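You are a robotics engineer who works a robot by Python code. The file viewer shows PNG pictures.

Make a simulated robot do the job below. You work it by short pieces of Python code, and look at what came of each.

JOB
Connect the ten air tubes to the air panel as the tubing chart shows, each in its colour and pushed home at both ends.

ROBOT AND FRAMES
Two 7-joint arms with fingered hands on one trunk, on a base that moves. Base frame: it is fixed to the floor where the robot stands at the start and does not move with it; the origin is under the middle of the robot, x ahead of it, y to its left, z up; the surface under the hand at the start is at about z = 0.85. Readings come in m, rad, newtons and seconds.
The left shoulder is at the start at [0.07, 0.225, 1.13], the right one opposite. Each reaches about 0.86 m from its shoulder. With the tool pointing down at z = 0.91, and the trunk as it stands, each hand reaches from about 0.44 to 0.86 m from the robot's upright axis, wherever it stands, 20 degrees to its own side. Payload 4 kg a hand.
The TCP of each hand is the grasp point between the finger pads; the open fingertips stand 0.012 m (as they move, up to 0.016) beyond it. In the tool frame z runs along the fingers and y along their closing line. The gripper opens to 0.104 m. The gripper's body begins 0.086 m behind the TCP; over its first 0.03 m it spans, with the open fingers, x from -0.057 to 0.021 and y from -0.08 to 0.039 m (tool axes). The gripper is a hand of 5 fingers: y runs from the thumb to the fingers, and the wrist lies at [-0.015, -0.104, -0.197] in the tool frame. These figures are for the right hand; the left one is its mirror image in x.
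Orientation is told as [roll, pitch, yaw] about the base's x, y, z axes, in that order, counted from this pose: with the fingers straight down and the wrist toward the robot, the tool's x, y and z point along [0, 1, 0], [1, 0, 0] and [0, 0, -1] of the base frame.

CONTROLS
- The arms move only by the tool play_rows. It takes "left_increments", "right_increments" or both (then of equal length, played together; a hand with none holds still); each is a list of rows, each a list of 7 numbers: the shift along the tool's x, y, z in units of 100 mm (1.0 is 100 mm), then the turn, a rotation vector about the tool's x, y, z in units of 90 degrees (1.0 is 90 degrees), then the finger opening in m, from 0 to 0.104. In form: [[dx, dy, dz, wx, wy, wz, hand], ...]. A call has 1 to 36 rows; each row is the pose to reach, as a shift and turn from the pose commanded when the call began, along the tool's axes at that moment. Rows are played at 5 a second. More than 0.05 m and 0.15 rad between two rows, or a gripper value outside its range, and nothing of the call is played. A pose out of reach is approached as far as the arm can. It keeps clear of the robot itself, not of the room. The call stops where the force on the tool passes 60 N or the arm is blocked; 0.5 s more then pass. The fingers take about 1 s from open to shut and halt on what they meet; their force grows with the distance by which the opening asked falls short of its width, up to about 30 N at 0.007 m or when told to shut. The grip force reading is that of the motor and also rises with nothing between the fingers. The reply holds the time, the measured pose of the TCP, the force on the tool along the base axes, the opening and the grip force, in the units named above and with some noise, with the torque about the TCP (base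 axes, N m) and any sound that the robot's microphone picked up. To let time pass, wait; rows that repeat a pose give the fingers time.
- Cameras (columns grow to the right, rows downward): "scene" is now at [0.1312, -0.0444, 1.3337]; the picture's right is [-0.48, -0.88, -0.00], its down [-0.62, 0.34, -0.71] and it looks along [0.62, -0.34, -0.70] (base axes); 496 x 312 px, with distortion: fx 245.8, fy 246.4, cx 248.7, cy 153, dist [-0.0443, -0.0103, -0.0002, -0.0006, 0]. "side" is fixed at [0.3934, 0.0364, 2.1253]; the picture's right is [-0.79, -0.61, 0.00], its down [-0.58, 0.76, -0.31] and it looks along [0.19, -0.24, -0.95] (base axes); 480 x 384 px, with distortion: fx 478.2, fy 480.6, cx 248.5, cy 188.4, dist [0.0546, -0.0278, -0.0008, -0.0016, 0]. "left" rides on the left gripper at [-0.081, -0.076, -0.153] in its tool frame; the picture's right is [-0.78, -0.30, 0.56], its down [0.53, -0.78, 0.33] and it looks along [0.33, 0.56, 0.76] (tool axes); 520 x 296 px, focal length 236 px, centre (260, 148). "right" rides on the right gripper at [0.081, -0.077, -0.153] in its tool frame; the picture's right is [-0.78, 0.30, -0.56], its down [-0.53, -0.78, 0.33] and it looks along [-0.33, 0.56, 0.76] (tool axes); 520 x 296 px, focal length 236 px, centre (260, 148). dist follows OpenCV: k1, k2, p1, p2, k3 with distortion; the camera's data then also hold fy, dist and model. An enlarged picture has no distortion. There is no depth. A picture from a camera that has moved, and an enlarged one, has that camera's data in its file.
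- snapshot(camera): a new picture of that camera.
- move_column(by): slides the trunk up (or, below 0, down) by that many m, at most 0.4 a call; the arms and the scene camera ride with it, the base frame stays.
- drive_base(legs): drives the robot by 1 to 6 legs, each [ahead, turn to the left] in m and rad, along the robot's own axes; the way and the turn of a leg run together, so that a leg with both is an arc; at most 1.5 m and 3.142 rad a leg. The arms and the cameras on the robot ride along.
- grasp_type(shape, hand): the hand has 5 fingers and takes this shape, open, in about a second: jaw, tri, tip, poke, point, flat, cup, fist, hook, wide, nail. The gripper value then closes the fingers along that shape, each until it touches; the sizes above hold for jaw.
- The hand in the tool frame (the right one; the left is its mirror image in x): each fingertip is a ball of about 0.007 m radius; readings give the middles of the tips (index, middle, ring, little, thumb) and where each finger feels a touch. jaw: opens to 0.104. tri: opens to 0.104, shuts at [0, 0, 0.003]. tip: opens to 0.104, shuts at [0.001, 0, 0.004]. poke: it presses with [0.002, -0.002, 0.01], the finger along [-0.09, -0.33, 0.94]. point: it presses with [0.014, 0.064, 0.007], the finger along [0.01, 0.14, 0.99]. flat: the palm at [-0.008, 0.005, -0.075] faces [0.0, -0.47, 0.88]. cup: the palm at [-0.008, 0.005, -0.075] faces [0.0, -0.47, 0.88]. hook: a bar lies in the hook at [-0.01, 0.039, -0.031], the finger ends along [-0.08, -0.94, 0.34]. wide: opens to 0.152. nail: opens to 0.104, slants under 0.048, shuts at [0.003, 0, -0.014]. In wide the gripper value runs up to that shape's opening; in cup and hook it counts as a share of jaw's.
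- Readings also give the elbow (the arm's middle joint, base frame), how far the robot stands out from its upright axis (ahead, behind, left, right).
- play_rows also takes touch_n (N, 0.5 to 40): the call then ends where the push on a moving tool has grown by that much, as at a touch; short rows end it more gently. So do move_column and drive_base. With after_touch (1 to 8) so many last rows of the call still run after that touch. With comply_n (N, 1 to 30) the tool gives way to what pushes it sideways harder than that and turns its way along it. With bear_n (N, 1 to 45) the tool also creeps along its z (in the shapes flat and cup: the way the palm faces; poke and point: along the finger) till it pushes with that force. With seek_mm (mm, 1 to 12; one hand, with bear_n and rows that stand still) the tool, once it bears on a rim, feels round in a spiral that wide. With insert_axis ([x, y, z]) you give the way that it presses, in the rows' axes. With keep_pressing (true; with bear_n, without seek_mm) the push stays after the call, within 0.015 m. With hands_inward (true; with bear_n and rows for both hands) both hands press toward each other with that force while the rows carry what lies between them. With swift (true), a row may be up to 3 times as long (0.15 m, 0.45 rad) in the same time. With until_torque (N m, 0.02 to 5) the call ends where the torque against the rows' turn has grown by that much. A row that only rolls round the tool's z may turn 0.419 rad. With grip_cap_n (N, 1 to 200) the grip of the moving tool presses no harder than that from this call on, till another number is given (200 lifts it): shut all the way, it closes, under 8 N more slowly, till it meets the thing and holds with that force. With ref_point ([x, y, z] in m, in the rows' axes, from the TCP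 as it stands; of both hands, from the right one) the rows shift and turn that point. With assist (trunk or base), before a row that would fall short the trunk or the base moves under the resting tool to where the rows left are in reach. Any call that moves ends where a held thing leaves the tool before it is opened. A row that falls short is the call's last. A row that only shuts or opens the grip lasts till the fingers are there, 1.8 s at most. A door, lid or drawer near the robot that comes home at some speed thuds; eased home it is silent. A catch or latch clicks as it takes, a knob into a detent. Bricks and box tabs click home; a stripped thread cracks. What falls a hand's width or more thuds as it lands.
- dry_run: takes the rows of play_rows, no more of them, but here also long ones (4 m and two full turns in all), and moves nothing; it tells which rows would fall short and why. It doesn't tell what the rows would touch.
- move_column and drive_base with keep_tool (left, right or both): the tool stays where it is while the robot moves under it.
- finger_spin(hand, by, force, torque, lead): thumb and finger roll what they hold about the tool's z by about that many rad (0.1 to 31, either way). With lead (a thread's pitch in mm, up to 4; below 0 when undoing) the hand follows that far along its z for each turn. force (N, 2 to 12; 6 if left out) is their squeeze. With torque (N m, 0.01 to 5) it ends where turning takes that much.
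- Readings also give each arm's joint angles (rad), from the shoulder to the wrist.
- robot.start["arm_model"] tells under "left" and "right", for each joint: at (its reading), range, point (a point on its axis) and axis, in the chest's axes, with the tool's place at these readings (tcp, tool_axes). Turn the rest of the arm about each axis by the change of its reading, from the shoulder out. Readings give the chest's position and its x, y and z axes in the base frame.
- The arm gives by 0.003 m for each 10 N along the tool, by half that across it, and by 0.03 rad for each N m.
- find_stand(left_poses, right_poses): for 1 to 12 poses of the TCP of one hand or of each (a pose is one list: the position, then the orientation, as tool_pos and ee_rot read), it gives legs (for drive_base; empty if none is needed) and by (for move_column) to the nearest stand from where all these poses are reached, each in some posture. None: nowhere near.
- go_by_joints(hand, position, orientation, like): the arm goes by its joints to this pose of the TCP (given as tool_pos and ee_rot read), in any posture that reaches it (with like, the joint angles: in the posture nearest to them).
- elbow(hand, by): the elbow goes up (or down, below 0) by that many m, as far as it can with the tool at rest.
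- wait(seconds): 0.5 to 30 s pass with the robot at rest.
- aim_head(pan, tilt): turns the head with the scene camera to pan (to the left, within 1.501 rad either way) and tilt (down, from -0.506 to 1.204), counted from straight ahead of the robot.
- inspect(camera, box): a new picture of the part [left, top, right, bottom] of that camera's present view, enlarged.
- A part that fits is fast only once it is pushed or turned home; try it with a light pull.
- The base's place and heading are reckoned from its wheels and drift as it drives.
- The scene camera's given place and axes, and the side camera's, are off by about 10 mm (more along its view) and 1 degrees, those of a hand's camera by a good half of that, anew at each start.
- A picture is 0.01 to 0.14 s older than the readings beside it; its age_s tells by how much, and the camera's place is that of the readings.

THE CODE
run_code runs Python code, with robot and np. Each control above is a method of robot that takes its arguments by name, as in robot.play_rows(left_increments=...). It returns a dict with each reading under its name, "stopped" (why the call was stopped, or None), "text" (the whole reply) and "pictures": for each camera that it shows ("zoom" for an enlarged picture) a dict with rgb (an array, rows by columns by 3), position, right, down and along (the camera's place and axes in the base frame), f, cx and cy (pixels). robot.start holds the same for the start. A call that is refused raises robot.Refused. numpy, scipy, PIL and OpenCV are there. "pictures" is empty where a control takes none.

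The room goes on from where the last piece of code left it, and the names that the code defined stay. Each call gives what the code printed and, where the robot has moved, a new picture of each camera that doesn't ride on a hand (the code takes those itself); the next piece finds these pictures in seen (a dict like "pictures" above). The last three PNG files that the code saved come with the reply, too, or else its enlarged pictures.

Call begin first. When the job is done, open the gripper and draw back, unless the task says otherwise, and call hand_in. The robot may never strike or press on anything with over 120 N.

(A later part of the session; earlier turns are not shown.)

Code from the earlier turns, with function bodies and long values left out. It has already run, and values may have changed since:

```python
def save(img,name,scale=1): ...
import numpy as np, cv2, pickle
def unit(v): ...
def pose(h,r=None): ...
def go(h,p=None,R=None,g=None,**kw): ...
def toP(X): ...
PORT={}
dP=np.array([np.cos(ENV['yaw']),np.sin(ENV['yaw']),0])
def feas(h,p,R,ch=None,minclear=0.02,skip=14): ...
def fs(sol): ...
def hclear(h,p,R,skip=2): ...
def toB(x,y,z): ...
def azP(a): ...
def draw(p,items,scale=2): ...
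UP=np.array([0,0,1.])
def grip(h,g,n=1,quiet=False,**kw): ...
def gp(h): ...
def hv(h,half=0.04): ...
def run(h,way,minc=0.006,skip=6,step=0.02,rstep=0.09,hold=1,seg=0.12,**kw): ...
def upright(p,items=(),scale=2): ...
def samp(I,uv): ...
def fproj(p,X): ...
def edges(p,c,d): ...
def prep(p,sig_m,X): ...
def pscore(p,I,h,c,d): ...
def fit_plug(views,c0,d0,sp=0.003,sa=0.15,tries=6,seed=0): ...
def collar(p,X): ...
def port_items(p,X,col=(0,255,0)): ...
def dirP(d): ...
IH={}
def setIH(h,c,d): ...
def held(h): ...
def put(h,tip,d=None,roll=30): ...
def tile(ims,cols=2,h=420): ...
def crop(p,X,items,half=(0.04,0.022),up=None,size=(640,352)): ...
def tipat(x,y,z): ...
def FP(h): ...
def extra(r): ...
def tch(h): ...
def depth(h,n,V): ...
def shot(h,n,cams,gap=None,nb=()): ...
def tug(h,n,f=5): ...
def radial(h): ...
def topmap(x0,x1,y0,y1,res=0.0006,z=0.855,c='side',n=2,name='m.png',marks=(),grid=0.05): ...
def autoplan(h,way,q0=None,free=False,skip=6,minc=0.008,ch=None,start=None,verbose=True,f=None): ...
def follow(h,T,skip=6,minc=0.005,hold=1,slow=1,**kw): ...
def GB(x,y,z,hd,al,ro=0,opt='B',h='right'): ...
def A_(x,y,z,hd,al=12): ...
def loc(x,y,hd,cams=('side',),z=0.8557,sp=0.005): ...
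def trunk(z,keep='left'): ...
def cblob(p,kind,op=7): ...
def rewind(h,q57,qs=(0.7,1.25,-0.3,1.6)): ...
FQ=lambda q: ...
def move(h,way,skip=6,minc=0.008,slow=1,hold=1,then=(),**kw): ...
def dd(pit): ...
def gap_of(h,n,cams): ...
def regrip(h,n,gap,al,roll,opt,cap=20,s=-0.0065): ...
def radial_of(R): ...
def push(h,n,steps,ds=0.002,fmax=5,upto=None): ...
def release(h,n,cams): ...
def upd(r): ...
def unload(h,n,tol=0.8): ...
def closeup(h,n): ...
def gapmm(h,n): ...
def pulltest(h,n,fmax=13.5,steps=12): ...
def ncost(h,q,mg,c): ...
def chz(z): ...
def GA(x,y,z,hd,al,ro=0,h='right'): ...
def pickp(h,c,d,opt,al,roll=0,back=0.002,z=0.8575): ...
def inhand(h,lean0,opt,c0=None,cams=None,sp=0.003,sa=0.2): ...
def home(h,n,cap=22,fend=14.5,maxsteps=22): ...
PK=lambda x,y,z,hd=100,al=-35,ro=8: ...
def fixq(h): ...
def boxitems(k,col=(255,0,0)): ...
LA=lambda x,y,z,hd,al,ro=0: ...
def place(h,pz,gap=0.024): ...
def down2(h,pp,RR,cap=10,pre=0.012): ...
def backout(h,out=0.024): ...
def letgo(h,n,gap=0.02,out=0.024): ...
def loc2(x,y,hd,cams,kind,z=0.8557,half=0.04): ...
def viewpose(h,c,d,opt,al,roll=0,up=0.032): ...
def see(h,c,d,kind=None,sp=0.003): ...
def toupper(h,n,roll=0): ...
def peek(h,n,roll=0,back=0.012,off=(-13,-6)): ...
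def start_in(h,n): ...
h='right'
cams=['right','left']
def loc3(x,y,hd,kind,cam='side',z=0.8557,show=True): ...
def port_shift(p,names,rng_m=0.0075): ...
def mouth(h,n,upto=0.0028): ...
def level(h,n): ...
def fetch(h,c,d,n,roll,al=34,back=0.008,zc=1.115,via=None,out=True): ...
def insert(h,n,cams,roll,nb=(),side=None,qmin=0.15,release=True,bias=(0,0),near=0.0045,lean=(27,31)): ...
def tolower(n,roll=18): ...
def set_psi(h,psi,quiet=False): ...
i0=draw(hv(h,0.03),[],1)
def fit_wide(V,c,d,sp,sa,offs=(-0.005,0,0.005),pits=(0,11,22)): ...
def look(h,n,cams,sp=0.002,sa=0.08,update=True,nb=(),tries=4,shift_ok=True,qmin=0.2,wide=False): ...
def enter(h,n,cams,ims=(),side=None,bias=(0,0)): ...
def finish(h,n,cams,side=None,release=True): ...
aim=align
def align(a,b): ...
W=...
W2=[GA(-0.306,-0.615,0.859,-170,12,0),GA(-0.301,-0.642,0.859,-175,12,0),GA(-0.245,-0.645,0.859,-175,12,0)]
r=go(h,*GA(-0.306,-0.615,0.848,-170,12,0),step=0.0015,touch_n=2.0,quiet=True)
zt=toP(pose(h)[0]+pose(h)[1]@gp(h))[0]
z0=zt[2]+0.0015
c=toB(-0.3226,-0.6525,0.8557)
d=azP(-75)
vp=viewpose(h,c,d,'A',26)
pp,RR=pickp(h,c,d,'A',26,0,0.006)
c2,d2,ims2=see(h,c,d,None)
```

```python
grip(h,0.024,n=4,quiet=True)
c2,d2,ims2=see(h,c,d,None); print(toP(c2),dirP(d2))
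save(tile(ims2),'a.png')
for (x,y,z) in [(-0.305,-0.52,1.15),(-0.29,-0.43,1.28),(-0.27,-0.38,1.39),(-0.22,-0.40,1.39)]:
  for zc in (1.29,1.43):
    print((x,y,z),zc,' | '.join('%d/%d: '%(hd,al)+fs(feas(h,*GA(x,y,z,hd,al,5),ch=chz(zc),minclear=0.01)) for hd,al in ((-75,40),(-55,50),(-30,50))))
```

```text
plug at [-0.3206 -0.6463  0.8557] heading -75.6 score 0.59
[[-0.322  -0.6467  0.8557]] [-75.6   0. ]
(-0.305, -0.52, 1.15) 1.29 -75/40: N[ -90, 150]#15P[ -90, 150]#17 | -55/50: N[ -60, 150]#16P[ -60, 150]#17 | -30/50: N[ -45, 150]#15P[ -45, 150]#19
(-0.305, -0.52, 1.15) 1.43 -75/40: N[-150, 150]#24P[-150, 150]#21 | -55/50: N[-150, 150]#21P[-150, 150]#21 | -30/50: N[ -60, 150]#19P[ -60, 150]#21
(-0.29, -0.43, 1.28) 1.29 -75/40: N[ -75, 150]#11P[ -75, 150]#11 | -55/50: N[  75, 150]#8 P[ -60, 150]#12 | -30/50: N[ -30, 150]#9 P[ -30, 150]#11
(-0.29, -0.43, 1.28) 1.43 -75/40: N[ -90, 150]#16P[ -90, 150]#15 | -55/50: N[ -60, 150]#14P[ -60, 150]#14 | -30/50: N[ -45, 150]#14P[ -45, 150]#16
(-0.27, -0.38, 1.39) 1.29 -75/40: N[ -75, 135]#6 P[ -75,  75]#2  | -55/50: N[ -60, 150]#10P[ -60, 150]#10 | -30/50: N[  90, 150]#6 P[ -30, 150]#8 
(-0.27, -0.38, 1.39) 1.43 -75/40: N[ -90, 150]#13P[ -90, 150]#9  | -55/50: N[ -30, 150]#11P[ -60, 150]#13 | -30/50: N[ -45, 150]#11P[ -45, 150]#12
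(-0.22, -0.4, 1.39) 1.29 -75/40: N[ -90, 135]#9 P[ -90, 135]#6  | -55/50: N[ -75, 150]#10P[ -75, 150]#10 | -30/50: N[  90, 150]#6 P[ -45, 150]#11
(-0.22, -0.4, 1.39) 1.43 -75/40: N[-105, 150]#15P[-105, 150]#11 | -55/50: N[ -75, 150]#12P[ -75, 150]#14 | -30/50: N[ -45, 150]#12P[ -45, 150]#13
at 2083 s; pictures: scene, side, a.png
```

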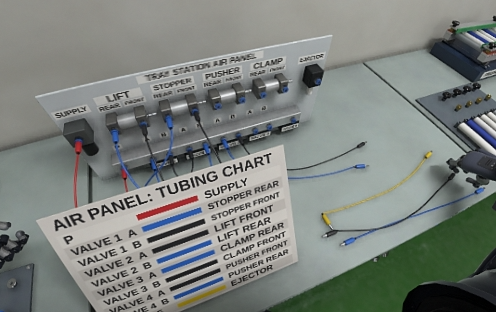

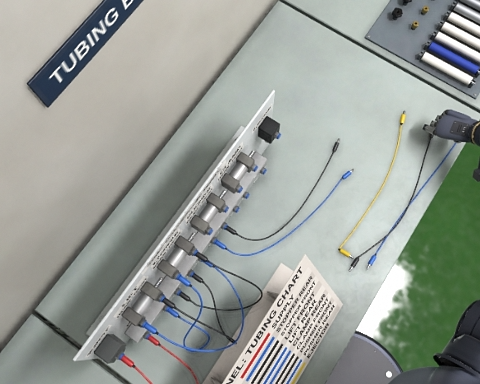

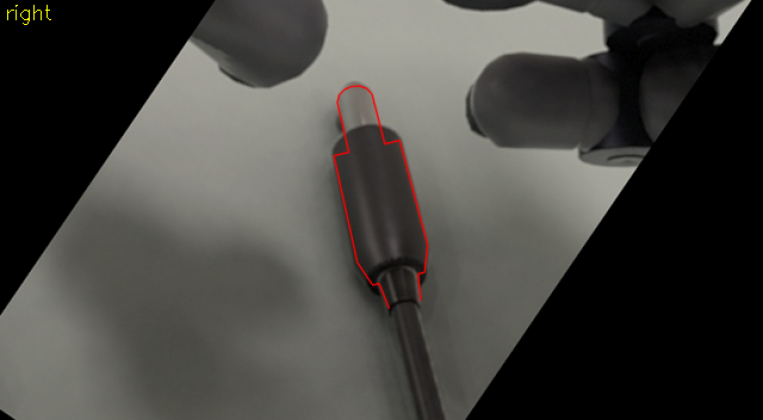

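```python
n='4A'
c,d=c2,d2; pp,RR=pickp(h,c,d,'A',22,0,0.005)
IH[h]=(np.array([-0.001,-0.0015,-0.009]),unit([-0.93,-0.02,0.37]))
U1=[GA(-0.318,-0.635,0.93,-75,30,0),GA(-0.31,-0.60,1.03,-72,42,3),GA(-0.305,-0.53,1.15,-65,50,5)]
move(h,[(pp+UP*0.014,RR)],skip=2,minc=0.001,then=[(pp,RR)]+U1)
i1=down2(h,pp,RR,cap=10)
move(h,U1,skip=2,slow=1.5,minc=0.002)
save(tile(i1+[draw(hv(h,0.04),[],1)]),'a.png')
```

```text
plan 15 rows cost 3.0 min margin 0.30 min arm clear 0.156 psi [102, 97, 97, 97, 97, 97, 105, 112, 112, 120, 120, 120, 120, 127, 127] 
     q0 [-0.65  0.97  0.68  1.17  1.72 -0.73 -1.52] q1 [-0.74  0.76  1.27  2.07  1.25 -1.02 -1.11]
t=2083.6 right p=[ 0.329  -0.75    0.8594] e=[-0.389 -0.004  0.321] F=[-0.2 -0.2  0.3] gap=0.0245 gf=0.0
   q [-0.49  1.    0.54  1.05  1.74 -0.76 -1.52] psi 103 (0.016, 'table', 2)
t=2087.3 right p=[ 0.3301 -0.7488  0.8466] e=[-0.389 -0.004  0.322] F=[-0.4 -0.2  0.8] gap=0.0239 gf=0.1
   right_touch: [[0.0069, 0.0145, -0.007], -, -, -, -]
   stopped in row 9 (right hand): the force on the tool changed by as much as was asked; the commanded pose now lies on the row's line, as far along as the tool got
   off the wanted place mm (panel) [ 2.1 -0.1  0.8]
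t=2092.5 right p=[ 0.3281 -0.7507  0.8558] e=[-0.39  -0.001  0.321] F=[-0.2 -0.9 -0.3] gap=0.006 gf=4.9
   right_touch: [[0.0022, 0.0036, -0.0109], -, -, -, [0.003, -0.0067, -0.0129]]
   plan 13 rows cost 2.8 min margin 0.30 min arm clear 0.165 psi [103, 105, 105, 105, 105, 112, 112, 120, 120, 120, 120, 127, 127] 
     q0 [-0.48  1.    0.54  1.04  1.74 -0.76 -1.54] q1 [-0.74  0.76  1.27  2.07  1.25 -1.02 -1.11]
t=2096.1 right p=[ 0.3427 -0.6405  1.145 ] e=[-0.865 -0.086  0.505] F=[ 0.2 -0.4 -0.7] gap=0.0065 gf=4.5
   right_touch: [[0.0016, 0.0028, -0.0117], -, -, -, [0.0023, -0.0079, -0.0128]]
   q [-0.78  0.77  1.28  2.07  1.27 -0.98 -1.09] psi 125 (0.293, 'table', 3)
at 2096 s; pictures: scene, side, a.png
```

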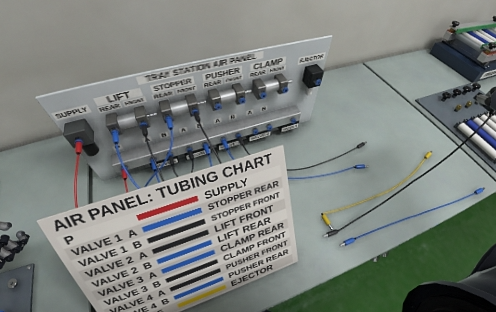

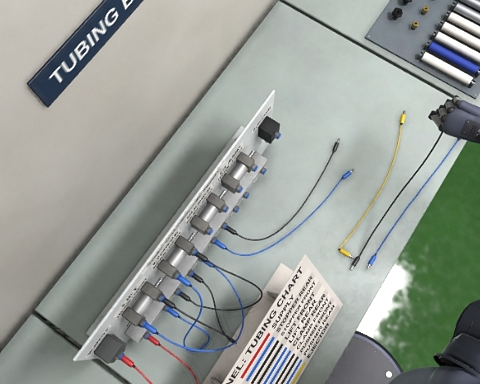

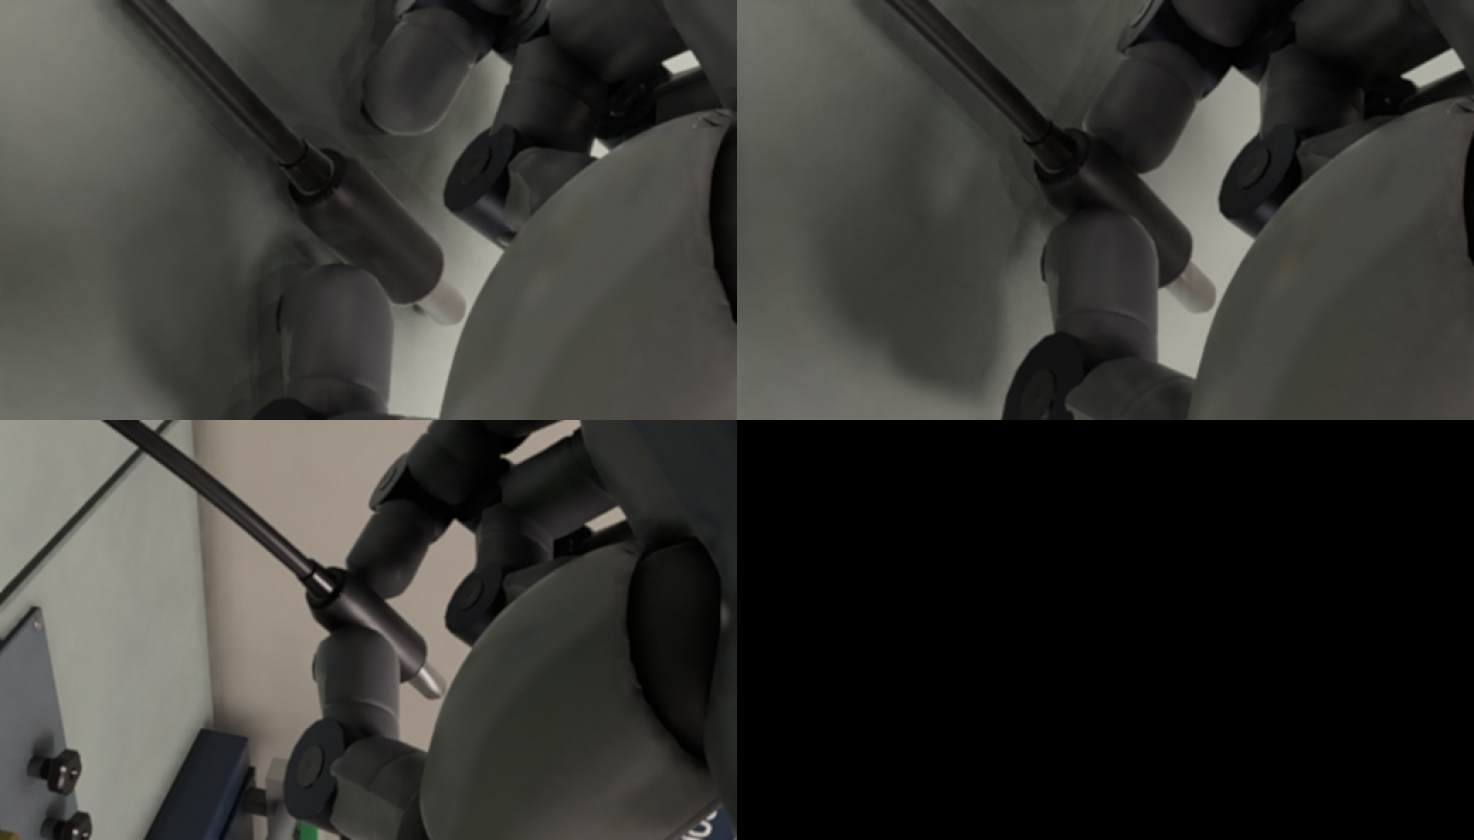

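```python
trunk(1.43,'both')
U2=[GA(-0.30,-0.44,1.28,-58,50,6),GA(-0.295,-0.385,1.355,-55,50,8),GA(-0.29,-0.375,1.41,-55,50,10)]
U3=[GA(-0.15,-0.52,1.415,-55,50,10),GA(0.02,-0.72,1.41,-55,50,10)]
move(h,U2,skip=2,slow=2,minc=0.002,then=U3)
save(draw(hv(h,0.04),[],1),'a.png')
```

```text
trunk 1.4289 None (0.065, 'stand2', 22) (0.307, 'table', 22)
   no posture at row 26 of 29 [-0.0082 -0.6847  1.4051]
Traceback (most recent call last):
  File "code245", line 4, in <module>
    move(h,U2,skip=2,slow=2,minc=0.002,then=U3)
    ~~~~^^^^^^^^^^^^^^^^^^^^^^^^^^^^^^^^^^^^^^^
  File "code89", line 5, in move
    if T is None: raise Halt('no plan')
                  ^^^^^^^^^^^^^^^^^^^^^
Halt: no plan
at 2099 s; pictures: scene, side
```

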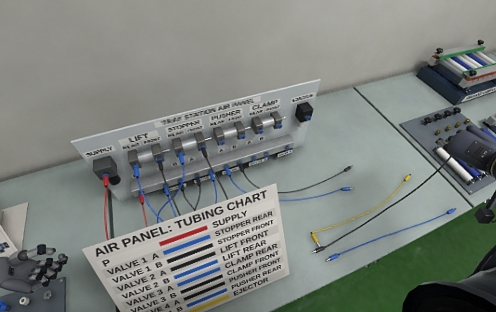

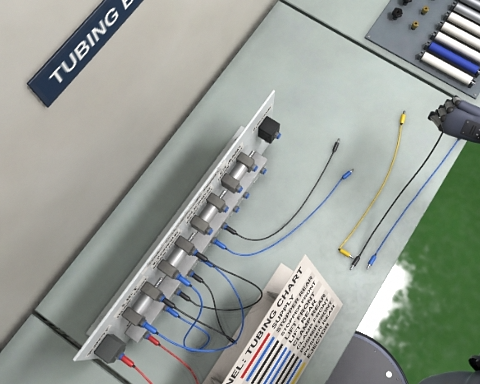

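```python
for e in [GA(0.02,-0.70,1.41,-60,62,10),GA(0.0,-0.69,1.41,-60,60,10),GA(-0.01,-0.67,1.41,-55,55,10)]:
    T=autoplan(h,U2+[GA(-0.15,-0.52,1.415,-55,55,10),e],skip=2,minc=0.002,f=FQ)
move(h,U2,skip=2,slow=2,minc=0.002,then=[GA(-0.15,-0.52,1.415,-55,55,10)])
save(draw(hv(h,0.04),[],1),'a.png')
```

```text
no posture at row 28 of 29 [ 0.0288 -0.7111  1.4068]
   plan 28 rows cost 11.2 min margin 0.06 min arm clear 0.377 psi [120, 120, 120, 120, 120, 120, 127, 127, 127, 127, 127, 127, 127, 127] 
     q0 [-0.73  0.6   0.96  1.94  1.2  -0.7  -1.33] q1 [ 1.51  1.07 -0.85  0.47  1.68 -0.72 -1.83]
   plan 27 rows cost 11.1 min margin 0.06 min arm clear 0.381 psi [120, 120, 120, 120, 120, 120, 127, 127, 127, 127, 127, 127, 127, 127] 
     q0 [-0.73  0.6   0.96  1.94  1.2  -0.7  -1.33] q1 [ 1.54  1.09 -0.88  0.48  1.74 -0.87 -1.84]
   plan 20 rows cost 8.4 min margin 0.06 min arm clear 0.382 psi [120, 120, 120, 120, 120, 120, 127, 127, 127, 120] 
     q0 [-0.73  0.6   0.96  1.94  1.2  -0.7  -1.33] q1 [-0.54  1.29  1.07  1.79  1.35 -0.89 -0.98]
t=2104.6 right p=[ 0.3489 -0.4813  1.4042] e=[-0.872 -0.176  0.678] F=[-0.1 -0.1 -0.4] gap=0.006 gf=5.1
   right_touch: [[-0.0002, 0.0039, -0.0079], -, -, -, [0.0004, -0.0069, -0.0082]]
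   q [-0.74  0.96  1.55  2.43  1.43 -1.26 -0.67] psi 133 (0.377, 'rib', 4)
at 2105 s; pictures: scene, side, a.png
```

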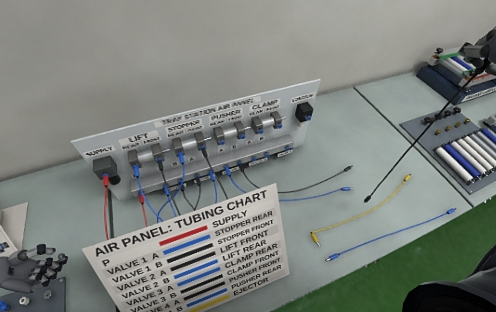

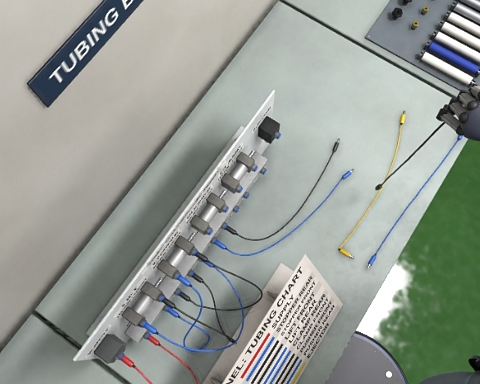

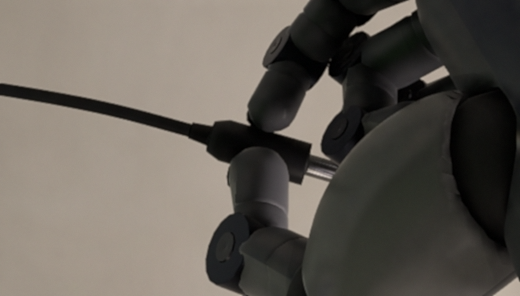

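```python
U3=[GA(-0.15,-0.52,1.415,-55,55,10),GA(-0.02,-0.685,1.41,-60,58,10)]
W2=[GA(-0.02,-0.675,1.39,-58,56,10),GA(-0.02,-0.64,1.37,-54,52,10),GA(-0.02,-0.58,1.34,-46,50,10),GA(-0.025,-0.51,1.295,-36,48,10)]
W3=[GA(-0.045,-0.42,1.215,-22,44,10),GA(-0.075,-0.335,1.11,-5,34,10),GA(-0.075,-0.27,0.99,5,24,6),GA(-0.062,-0.24,0.90,8,14,0)]
move(h,U3,skip=2,slow=2,minc=0.002,then=W2+W3)
robot.wait(seconds=3)
move(h,W2,skip=2,slow=2.5,minc=0.002,then=W3)
topmap(-0.43,0.15,-0.78,0.0,name='a.png')
```

```text
plan 44 rows cost 8.7 min margin 0.17 min arm clear 0.060 psi [132, 127, 120, 120, 112, 97, 97, 97, 90, 82, 82] 
     q0 [-0.74  0.96  1.55  2.43  1.43 -1.26 -0.67] q1 [ 0.92  0.58 -1.46  0.51  2.31 -1.11 -2.35]
t=2122.0 right p=[ 0.638  -0.7746  1.4053] e=[-1.004 -0.173  0.592] F=[-0.4 -0.8  0.2] gap=0.0044 gf=4.0
   right_touch: [[0.0004, 0.0027, -0.0071], -, -, -, [-0.002, -0.0075, -0.0064]]
   q [ 1.36  1.14 -0.66  0.64  1.54 -0.79 -1.69] psi 131 (0.286, 'wall', 4)
   plan 29 rows cost 4.0 min margin 0.35 min arm clear 0.060 psi [127, 112, 97, 97, 97, 97, 97, 90, 90, 90, 82, 82, 82, 82, 82] 
     q0 [ 1.4   1.15 -0.75  0.64  1.59 -0.77 -1.69] q1 [ 0.92  0.57 -1.46  0.51  2.31 -1.11 -2.36]
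t=2130.7 right p=[ 0.6239 -0.595   1.2878] e=[-0.841 -0.178  1.01 ] F=[ 0.6 -0.7 -0.1] gap=0.0044 gf=4.4
   right_touch: [[-0.0008, 0.0028, -0.0075], -, -, -, [0.0, -0.0076, -0.0065]]
   q [ 0.93  1.37 -0.85  1.21  2.21 -0.68 -1.82] psi 98 (0.188, 'plate', 2)
at 2131 s; pictures: scene, side, a.png
```

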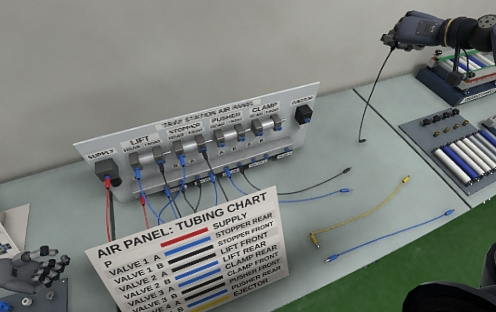

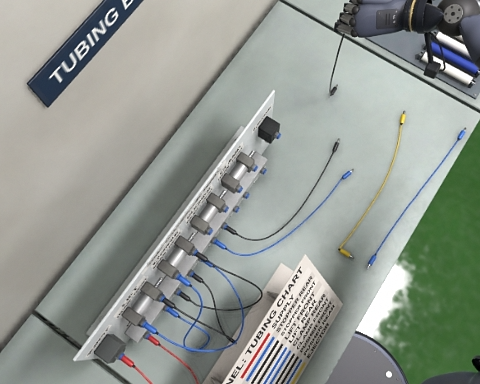

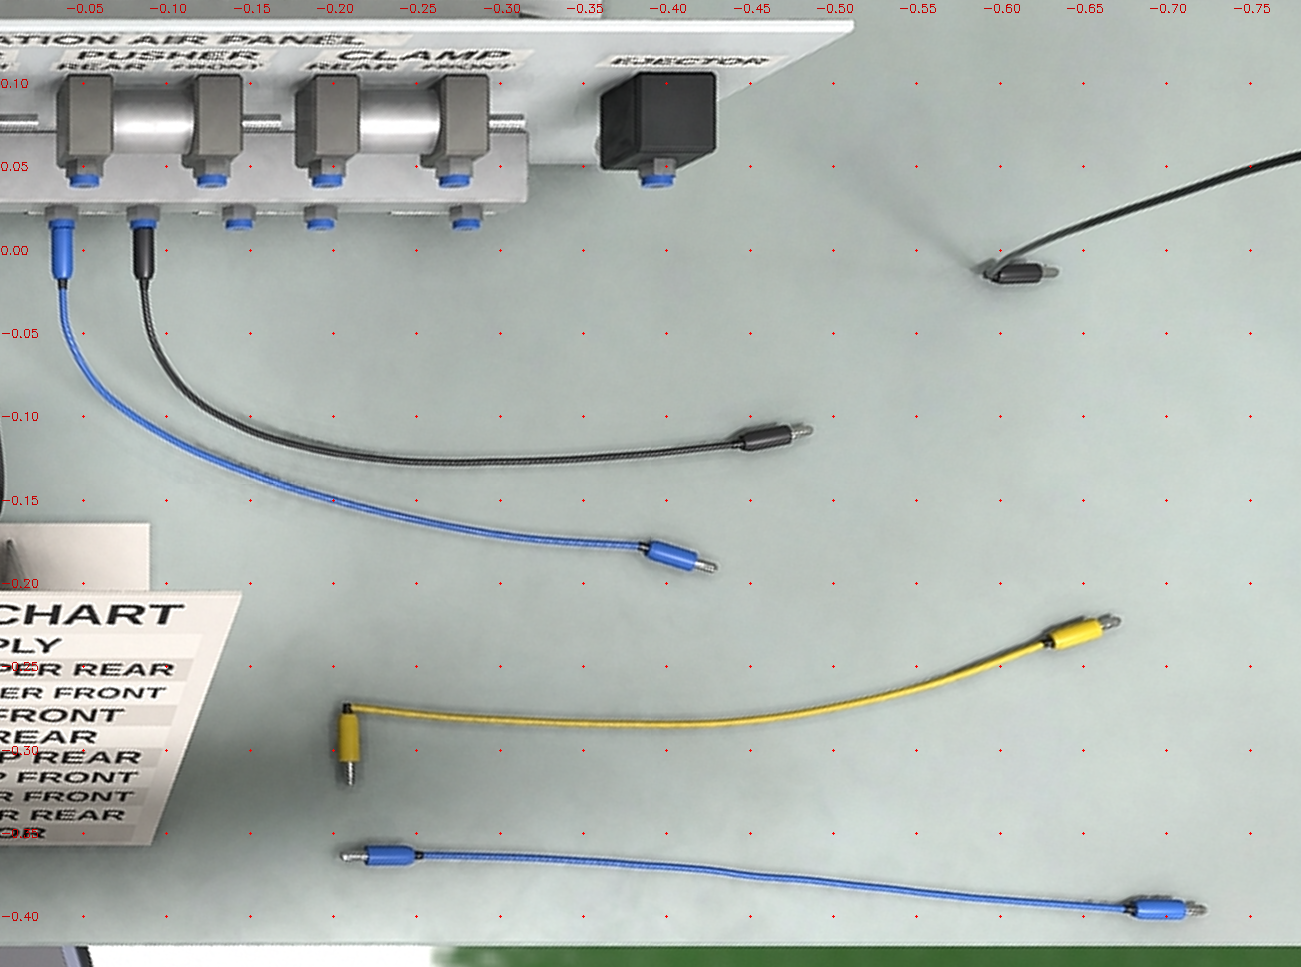

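```python
W3=[GA(-0.04,-0.41,1.215,-22,44,10),GA(-0.07,-0.31,1.11,-5,34,10),GA(-0.07,-0.225,0.99,5,24,6),GA(-0.06,-0.19,0.91,10,14,0),GA(-0.06,-0.185,0.875,10,9,0)]
move(h,W3,skip=2,slow=2,minc=0.002,then=[GA(-0.058,-0.185,0.858,10,9,0)])
i0=draw(hv(h,0.03),[],1)
place(h,GA(-0.058,-0.185,0.853,10,9,0))
i1=draw(hv(h,0.05),[],1)
save(tile([i0,i1]),'b.png')
topmap(-0.43,0.15,-0.78,0.0,name='a.png')
```

```text
no posture at row 21 of 23 [-0.0547 -0.1825  0.8617]
Traceback (most recent call last):
  File "code248", line 2, in <module>
    move(h,W3,skip=2,slow=2,minc=0.002,then=[GA(-0.058,-0.185,0.858,10,9,0)])
    ~~~~^^^^^^^^^^^^^^^^^^^^^^^^^^^^^^^^^^^^^^^^^^^^^^^^^^^^^^^^^^^^^^^^^^^^^
  File "code89", line 5, in move
    if T is None: raise Halt('no plan')
                  ^^^^^^^^^^^^^^^^^^^^^
Halt: no plan
at 2131 s; pictures: none, as the robot has not moved
```

```python
move(h,W3[:3],skip=2,slow=2,minc=0.002)
trunk(1.31,'both')
move(h,W3[3:],skip=2,slow=2,minc=0.002,then=[GA(-0.058,-0.185,0.862,10,9,0)])
i0=draw(hv(h,0.03),[],1)
place(h,GA(-0.058,-0.185,0.853,10,9,0))
i1=draw(hv(h,0.05),[],1)
save(tile([i0,i1]),'b.png')
topmap(-0.43,0.15,-0.78,0.0,name='a.png')
```

```text
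plan 17 rows cost 1.5 min margin 0.30 min arm clear 0.131 psi [97, 97, 97, 97, 90, 90, 90, 90, 90, 90, 90, 90, 90, 90, 90, 90, 90] 
     q0 [ 0.93  1.37 -0.85  1.21  2.21 -0.68 -1.82] q1 [ 0.8   0.9  -1.21  1.1   2.24 -0.93 -2.19]
t=2138.4 right p=[ 0.5552 -0.3051  0.9778] e=[-0.413 -0.104  1.72 ] F=[-0.5  0.2  1. ] gap=0.0041 gf=4.1
   right_touch: [[-0.0009, 0.0035, -0.0081], -, -, -, [0.0, -0.0081, -0.0077]]
   q [ 0.76  0.89 -1.14  1.11  2.18 -0.95 -2.16] psi 93 (0.037, 'uports', 14)
   trunk 1.3123 None (0.066, 'stand2', 22) (0.036, 'uports', 14)
   plan 7 rows cost 1.8 min margin 0.30 min arm clear 0.034 psi [93, 90, 90, 90, 90, 90, 90] 
     q0 [ 0.95  1.08 -1.17  1.41  2.14 -1.   -1.87] q1 [ 1.01  0.71 -1.4   0.96  2.06 -1.11 -1.92]
t=2142.9 right p=[ 0.5615 -0.2649  0.8615] e=[-0.161 -0.003  1.822] F=[-0.1  0.7  0.1] gap=0.0041 gf=4.1
   right_touch: [[-0.0004, 0.0024, -0.0074], -, -, -, [0.0022, -0.008, -0.0067]]
   q [ 0.99  0.73 -1.33  1.01  2.   -1.15 -1.88] psi 93 (0.013, 'uports', 21)
t=2144.7 right p=[ 0.5619 -0.2639  0.8509] e=[-0.161 -0.002  1.812] F=[ 0.1  0.6 -0.2] gap=0.004 gf=5.6
   right_touch: [[0.0003, 0.0015, -0.0086], -, -, -, [0.0031, -0.0091, -0.0067]]
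   stopped in row 6 (right hand): the force on the tool changed by as much as was asked; the commanded pose now lies on the row's line, as far along as the tool got
   grip point [-0.0586 -0.1843  0.8642]
at 2148 s; pictures: scene, side, b.png, a.png
```

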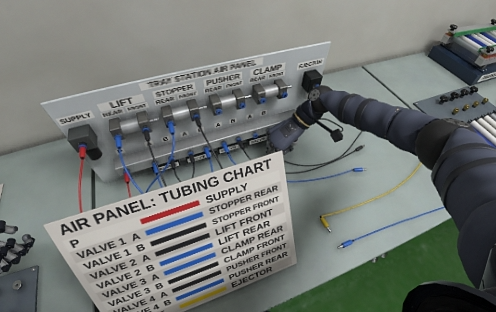

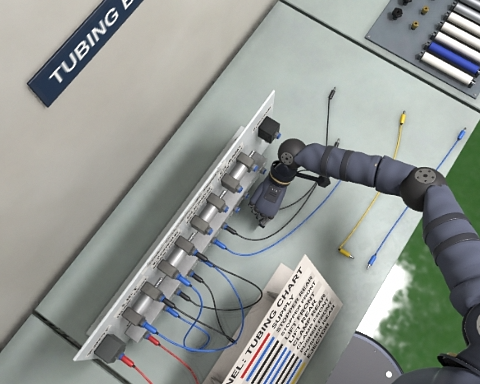

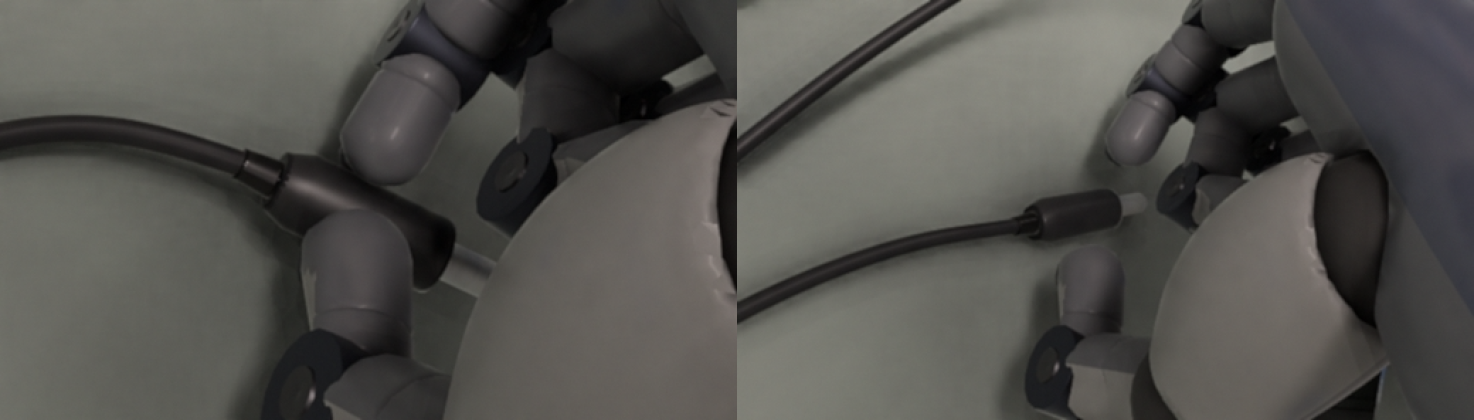

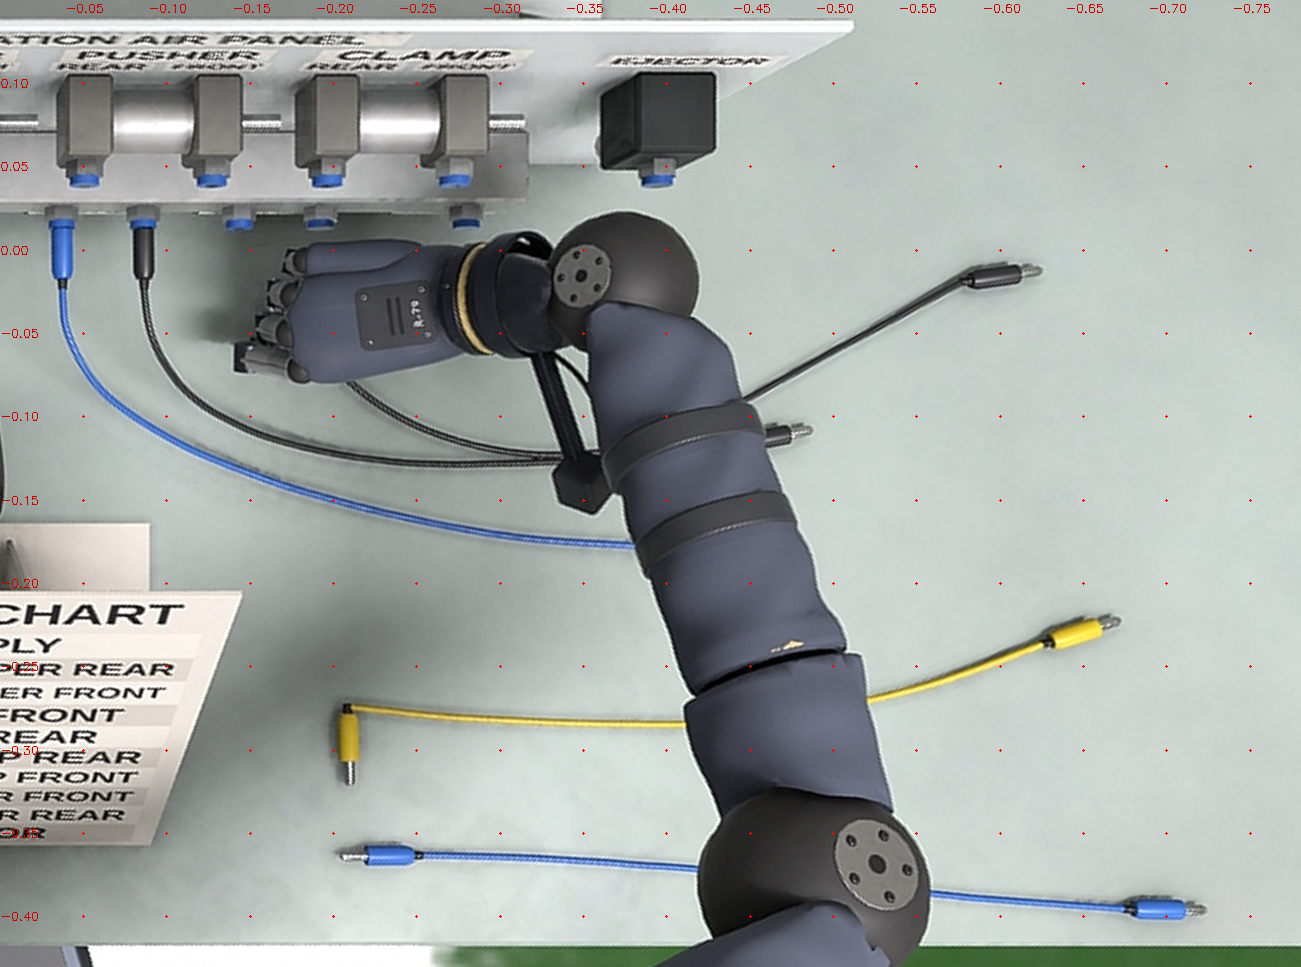

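```python
c,d,ims=loc(-0.056,-0.183,42,(h,),sp=0.004)
save(tile(ims),'a.png')
pp,RR=pickp(h,c,d,'A',32,0,0.008); vp=viewpose(h,c,d,'A',32); print(hclear(h,pp,RR,2),hclear(h,*vp,2))
T=autoplan(h,[vp,(pp+UP*0.012,RR),(pp,RR),GA(-0.06,-0.17,0.91,15,31,8)]+tolower(n),skip=2,minc=0.001,f=FQ)
```

```text
plug at [-0.058  -0.1835  0.8557] heading 44.9 score 0.42
(0.003, 'table', 2) (0.003, 'uports', 21)
   plan 20 rows cost 9.3 min margin 0.24 min arm clear 0.024 psi [93, 97, 97, 97, 97, 97, 90, 90, 90, 90] 
     q0 [ 0.99  0.74 -1.32  1.03  1.99 -1.15 -1.86] q1 [ 0.96  0.88 -1.36  1.29  2.42 -0.81 -1.99]
at 2148 s; pictures: a.png
```

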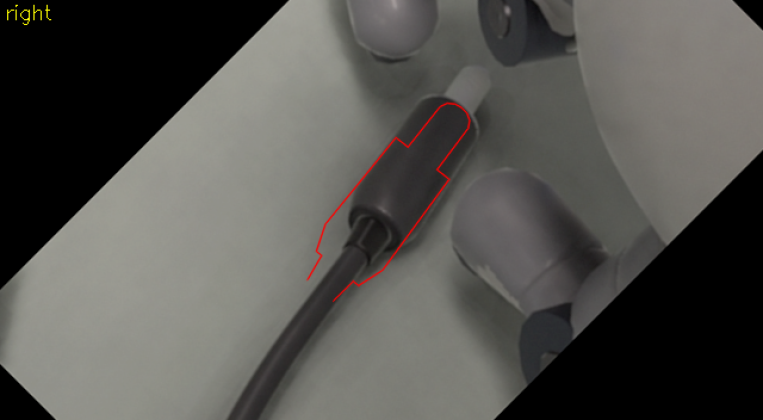

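```python
c,d,ims=loc(-0.0505,-0.176,44,(h,),sp=0.002)
d1=azP(33); cg=c-d*0.008+d1*0.008
pp,RR=pickp(h,cg,d1,'A',33,0,0.008); print(hclear(h,pp,RR,2),hclear(h,pp+UP*0.015,RR,2))
T=autoplan(h,[(pp+UP*0.015,RR),(pp,RR),GA(-0.06,-0.165,0.90,15,32,8)]+tolower(n),skip=2,minc=0.001,f=FQ)
move(h,[(pp+UP*0.018,RR)],skip=2,minc=0.001,then=[(pp,RR)])
Y=toP(c)[0]; c2,d2,ims2=loc(Y[0],Y[1],dirP(d)[0],(h,),sp=0.002)
save(tile(ims+ims2),'a.png')
```

```text
plug at [-0.0512 -0.1769  0.8557] heading 47.8 score 0.58
(0.003, 'table', 2) (0.018, 'table', 2)
   plan 17 rows cost 2.3 min margin 0.30 min arm clear 0.035 psi [93, 90, 82, 82, 82, 82, 82, 82, 82, 82, 82, 82, 82, 90, 90, 90, 90] 
     q0 [ 0.99  0.74 -1.32  1.03  1.99 -1.15 -1.86] q1 [ 0.96  0.88 -1.36  1.29  2.42 -0.81 -1.99]
   plan 8 rows cost 1.8 min margin 0.30 min arm clear 0.035 psi [93, 90, 82, 82, 82, 82, 82, 82] 
     q0 [ 0.99  0.74 -1.32  1.03  1.99 -1.15 -1.86] q1 [ 1.01  0.75 -1.51  0.94  2.38 -1.1  -2.68]
t=2150.8 right p=[ 0.5662 -0.2565  0.8655] e=[-0.574  0.002  2.22 ] F=[ 0.3  0.2 -0.2] gap=0.0238 gf=0.1
   q [ 0.98  0.78 -1.4   1.    2.27 -1.13 -2.6 ] psi 88 (0.02, 'table', 2)
   plug at [-0.0522 -0.1772  0.8557] heading 47.3 score 0.38
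at 2151 s; pictures: scene, side, a.png
```

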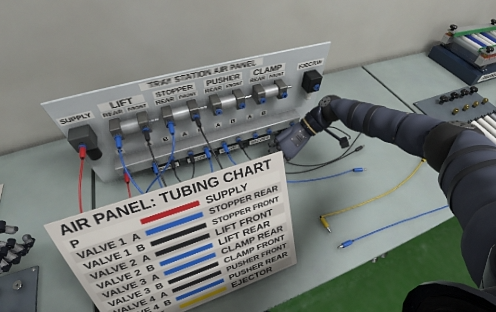

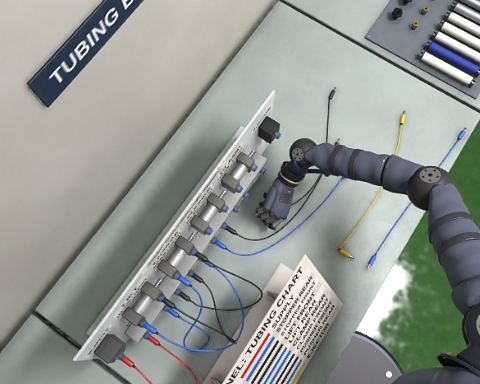

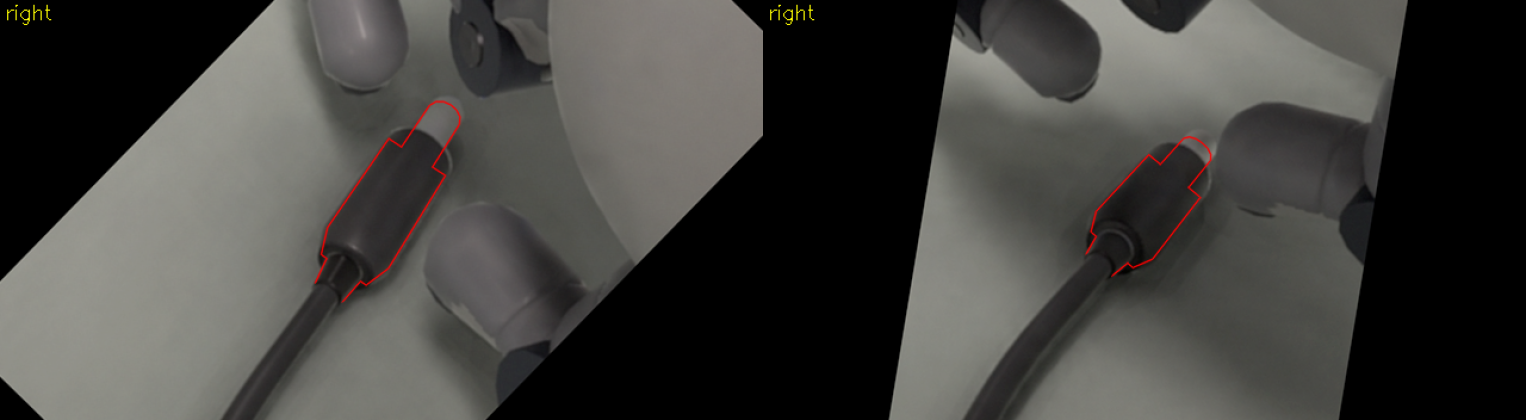

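```python
y=unit(pose(h)[1][:,1]*[1,1,0]); cg=c-y*0.0015-d*0.0075+d1*0.0075
pp,RR=pickp(h,cg,d1,'A',33,0,0.0075)
IH[h]=(np.array([-0.001,-0.0025,-0.009]),unit([-0.88,-0.04,0.47]))
i1=down2(h,pp,RR,cap=10)
move(h,[GA(-0.06,-0.165,0.90,15,32,8)]+tolower(n),skip=2,slow=1.5,minc=0.002,then=[put(h,PORT[n]+dP*0.016,dP,18)])
ims,tip,V=look(h,n,cams,wide=True,qmin=0.15)
save(tile(i1+ims),'a.png')
```

```text
t=2154.3 right p=[ 0.5696 -0.2593  0.8477] e=[-0.573  0.     2.209] F=[-0.9  0.9  1. ] gap=0.0245 gf=0.0
   right_touch: [[0.0063, 0.0148, -0.0067], -, -, -, -]
   stopped in row 9 (right hand): the force on the tool changed by as much as was asked; the commanded pose now lies on the row's line, as far along as the tool got
   off the wanted place mm (panel) [ 2.1 -1.1  0. ]
t=2160.5 right p=[ 0.568  -0.2584  0.8595] e=[-0.578 -0.002  2.214] F=[0.2 0.  1. ] gap=0.0059 gf=4.7
   right_touch: [[0.0025, 0.0032, -0.0105], -, -, -, [0.0042, -0.0071, -0.0127]]
   plan 11 rows cost 0.8 min margin 0.30 min arm clear 0.053 psi [88, 90, 90, 90, 90, 90, 90, 90, 90, 90, 90] 
     q0 [ 0.96  0.77 -1.37  0.97  2.26 -1.14 -2.62] q1 [ 0.97  0.85 -1.37  1.23  2.51 -0.75 -2.15]
t=2163.5 right p=[ 0.5748 -0.2025  0.922 ] e=[-0.498 -0.318  1.681] F=[-0.4 -0.3 -0.2] gap=0.0058 gf=4.7
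   right_touch: [[0.0024, 0.0039, -0.0108], -, -, -, [0.0038, -0.0068, -0.0116]]
   q [ 0.88  0.91 -1.28  1.34  2.43 -0.73 -2.1 ] psi 92 (0.02, 'plug3B', 2)
    right shift [ 0.5 -2.9] q 0.28  left shift [-1.  -2.8] q 0.40 
   tip-port mm [-9.9 -0.3 -0.9] yaw,pitch [-0.7  0.5] score [0.719, 0.719]
   in hand [-0.0016 -0.0031 -0.0093] [-0.8896 -0.0486  0.4542] lean 27.0
at 2164 s; pictures: scene, side, a.png
```

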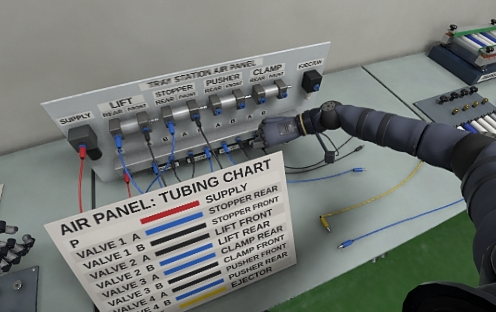

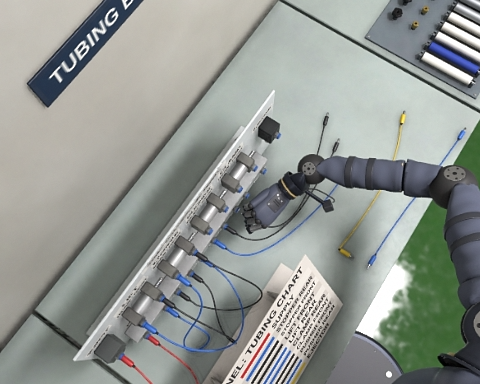

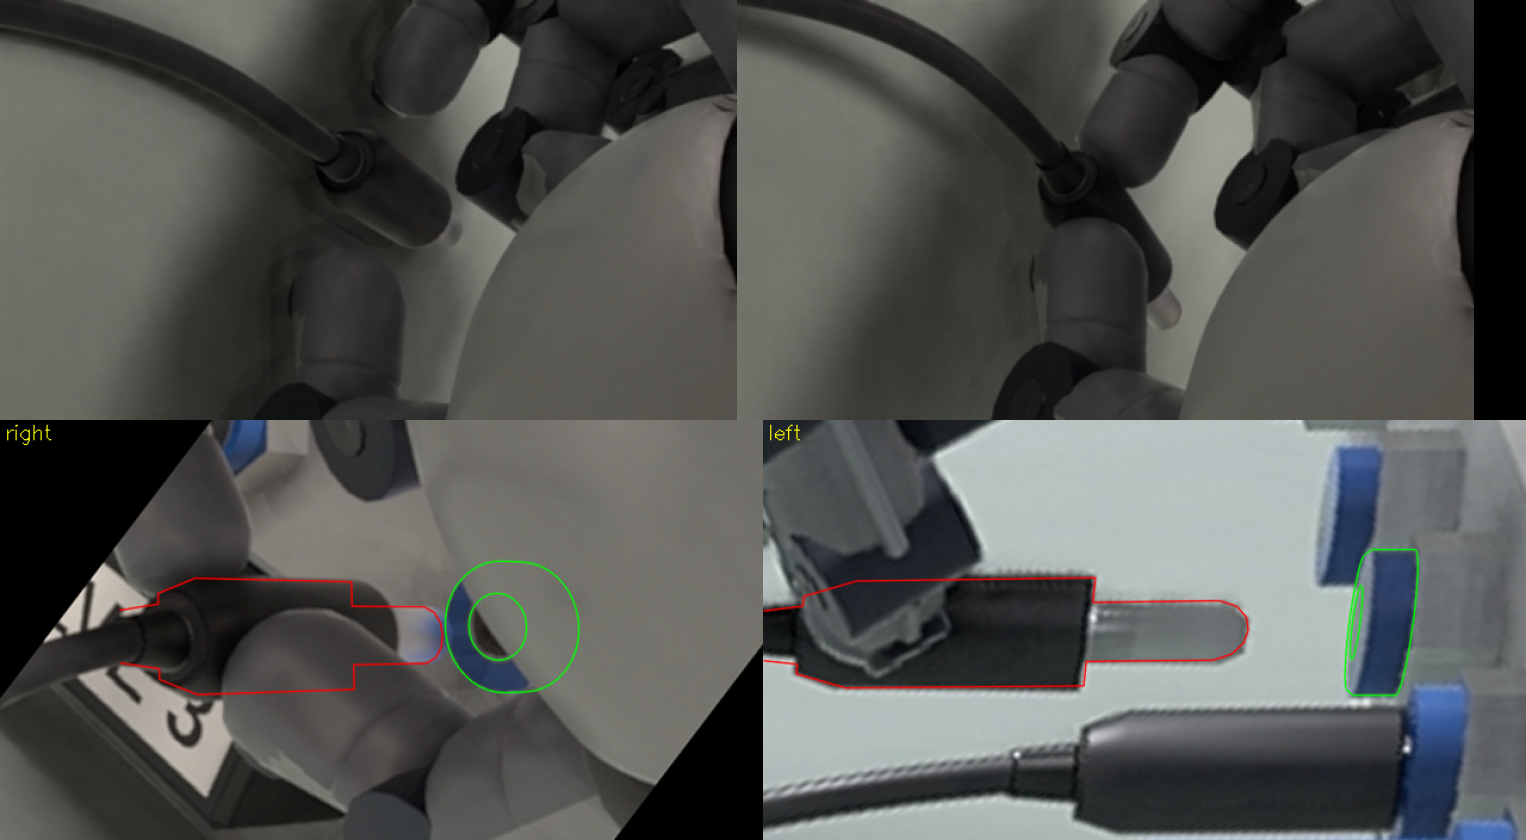

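```python
ims=aim(h,n,cams,18)
s=enter(h,n,cams,ims)
```

```text
right shift [ 0.1 -2.9] q 0.30  left shift [-0.9 -2.9] q 0.40 
   tip-port mm [-6.6 -2.3 12.7] yaw,pitch [-2.5 27. ] score [0.724, 0.724]
   in hand [-0.0013 -0.0024 -0.0071] [-0.9981  0.0603  0.0153] lean 0.9
Traceback (most recent call last):
  File "code253", line 1, in <module>
    ims=aim(h,n,cams,18)
  File "code220", line 33, in align
    if LAST['score']<smin or abs(LAST['dir'][1])>12: save(tile(ims),'a.png'); raise Halt('plug has turned or the fit is poor')
                                                                              ^^^^^^^^^^^^^^^^^^^^^^^^^^^^^^^^^^^^^^^^^^^^^^^^
Halt: plug has turned or the fit is poor
at 2165 s; pictures: scene, side, a.png
```

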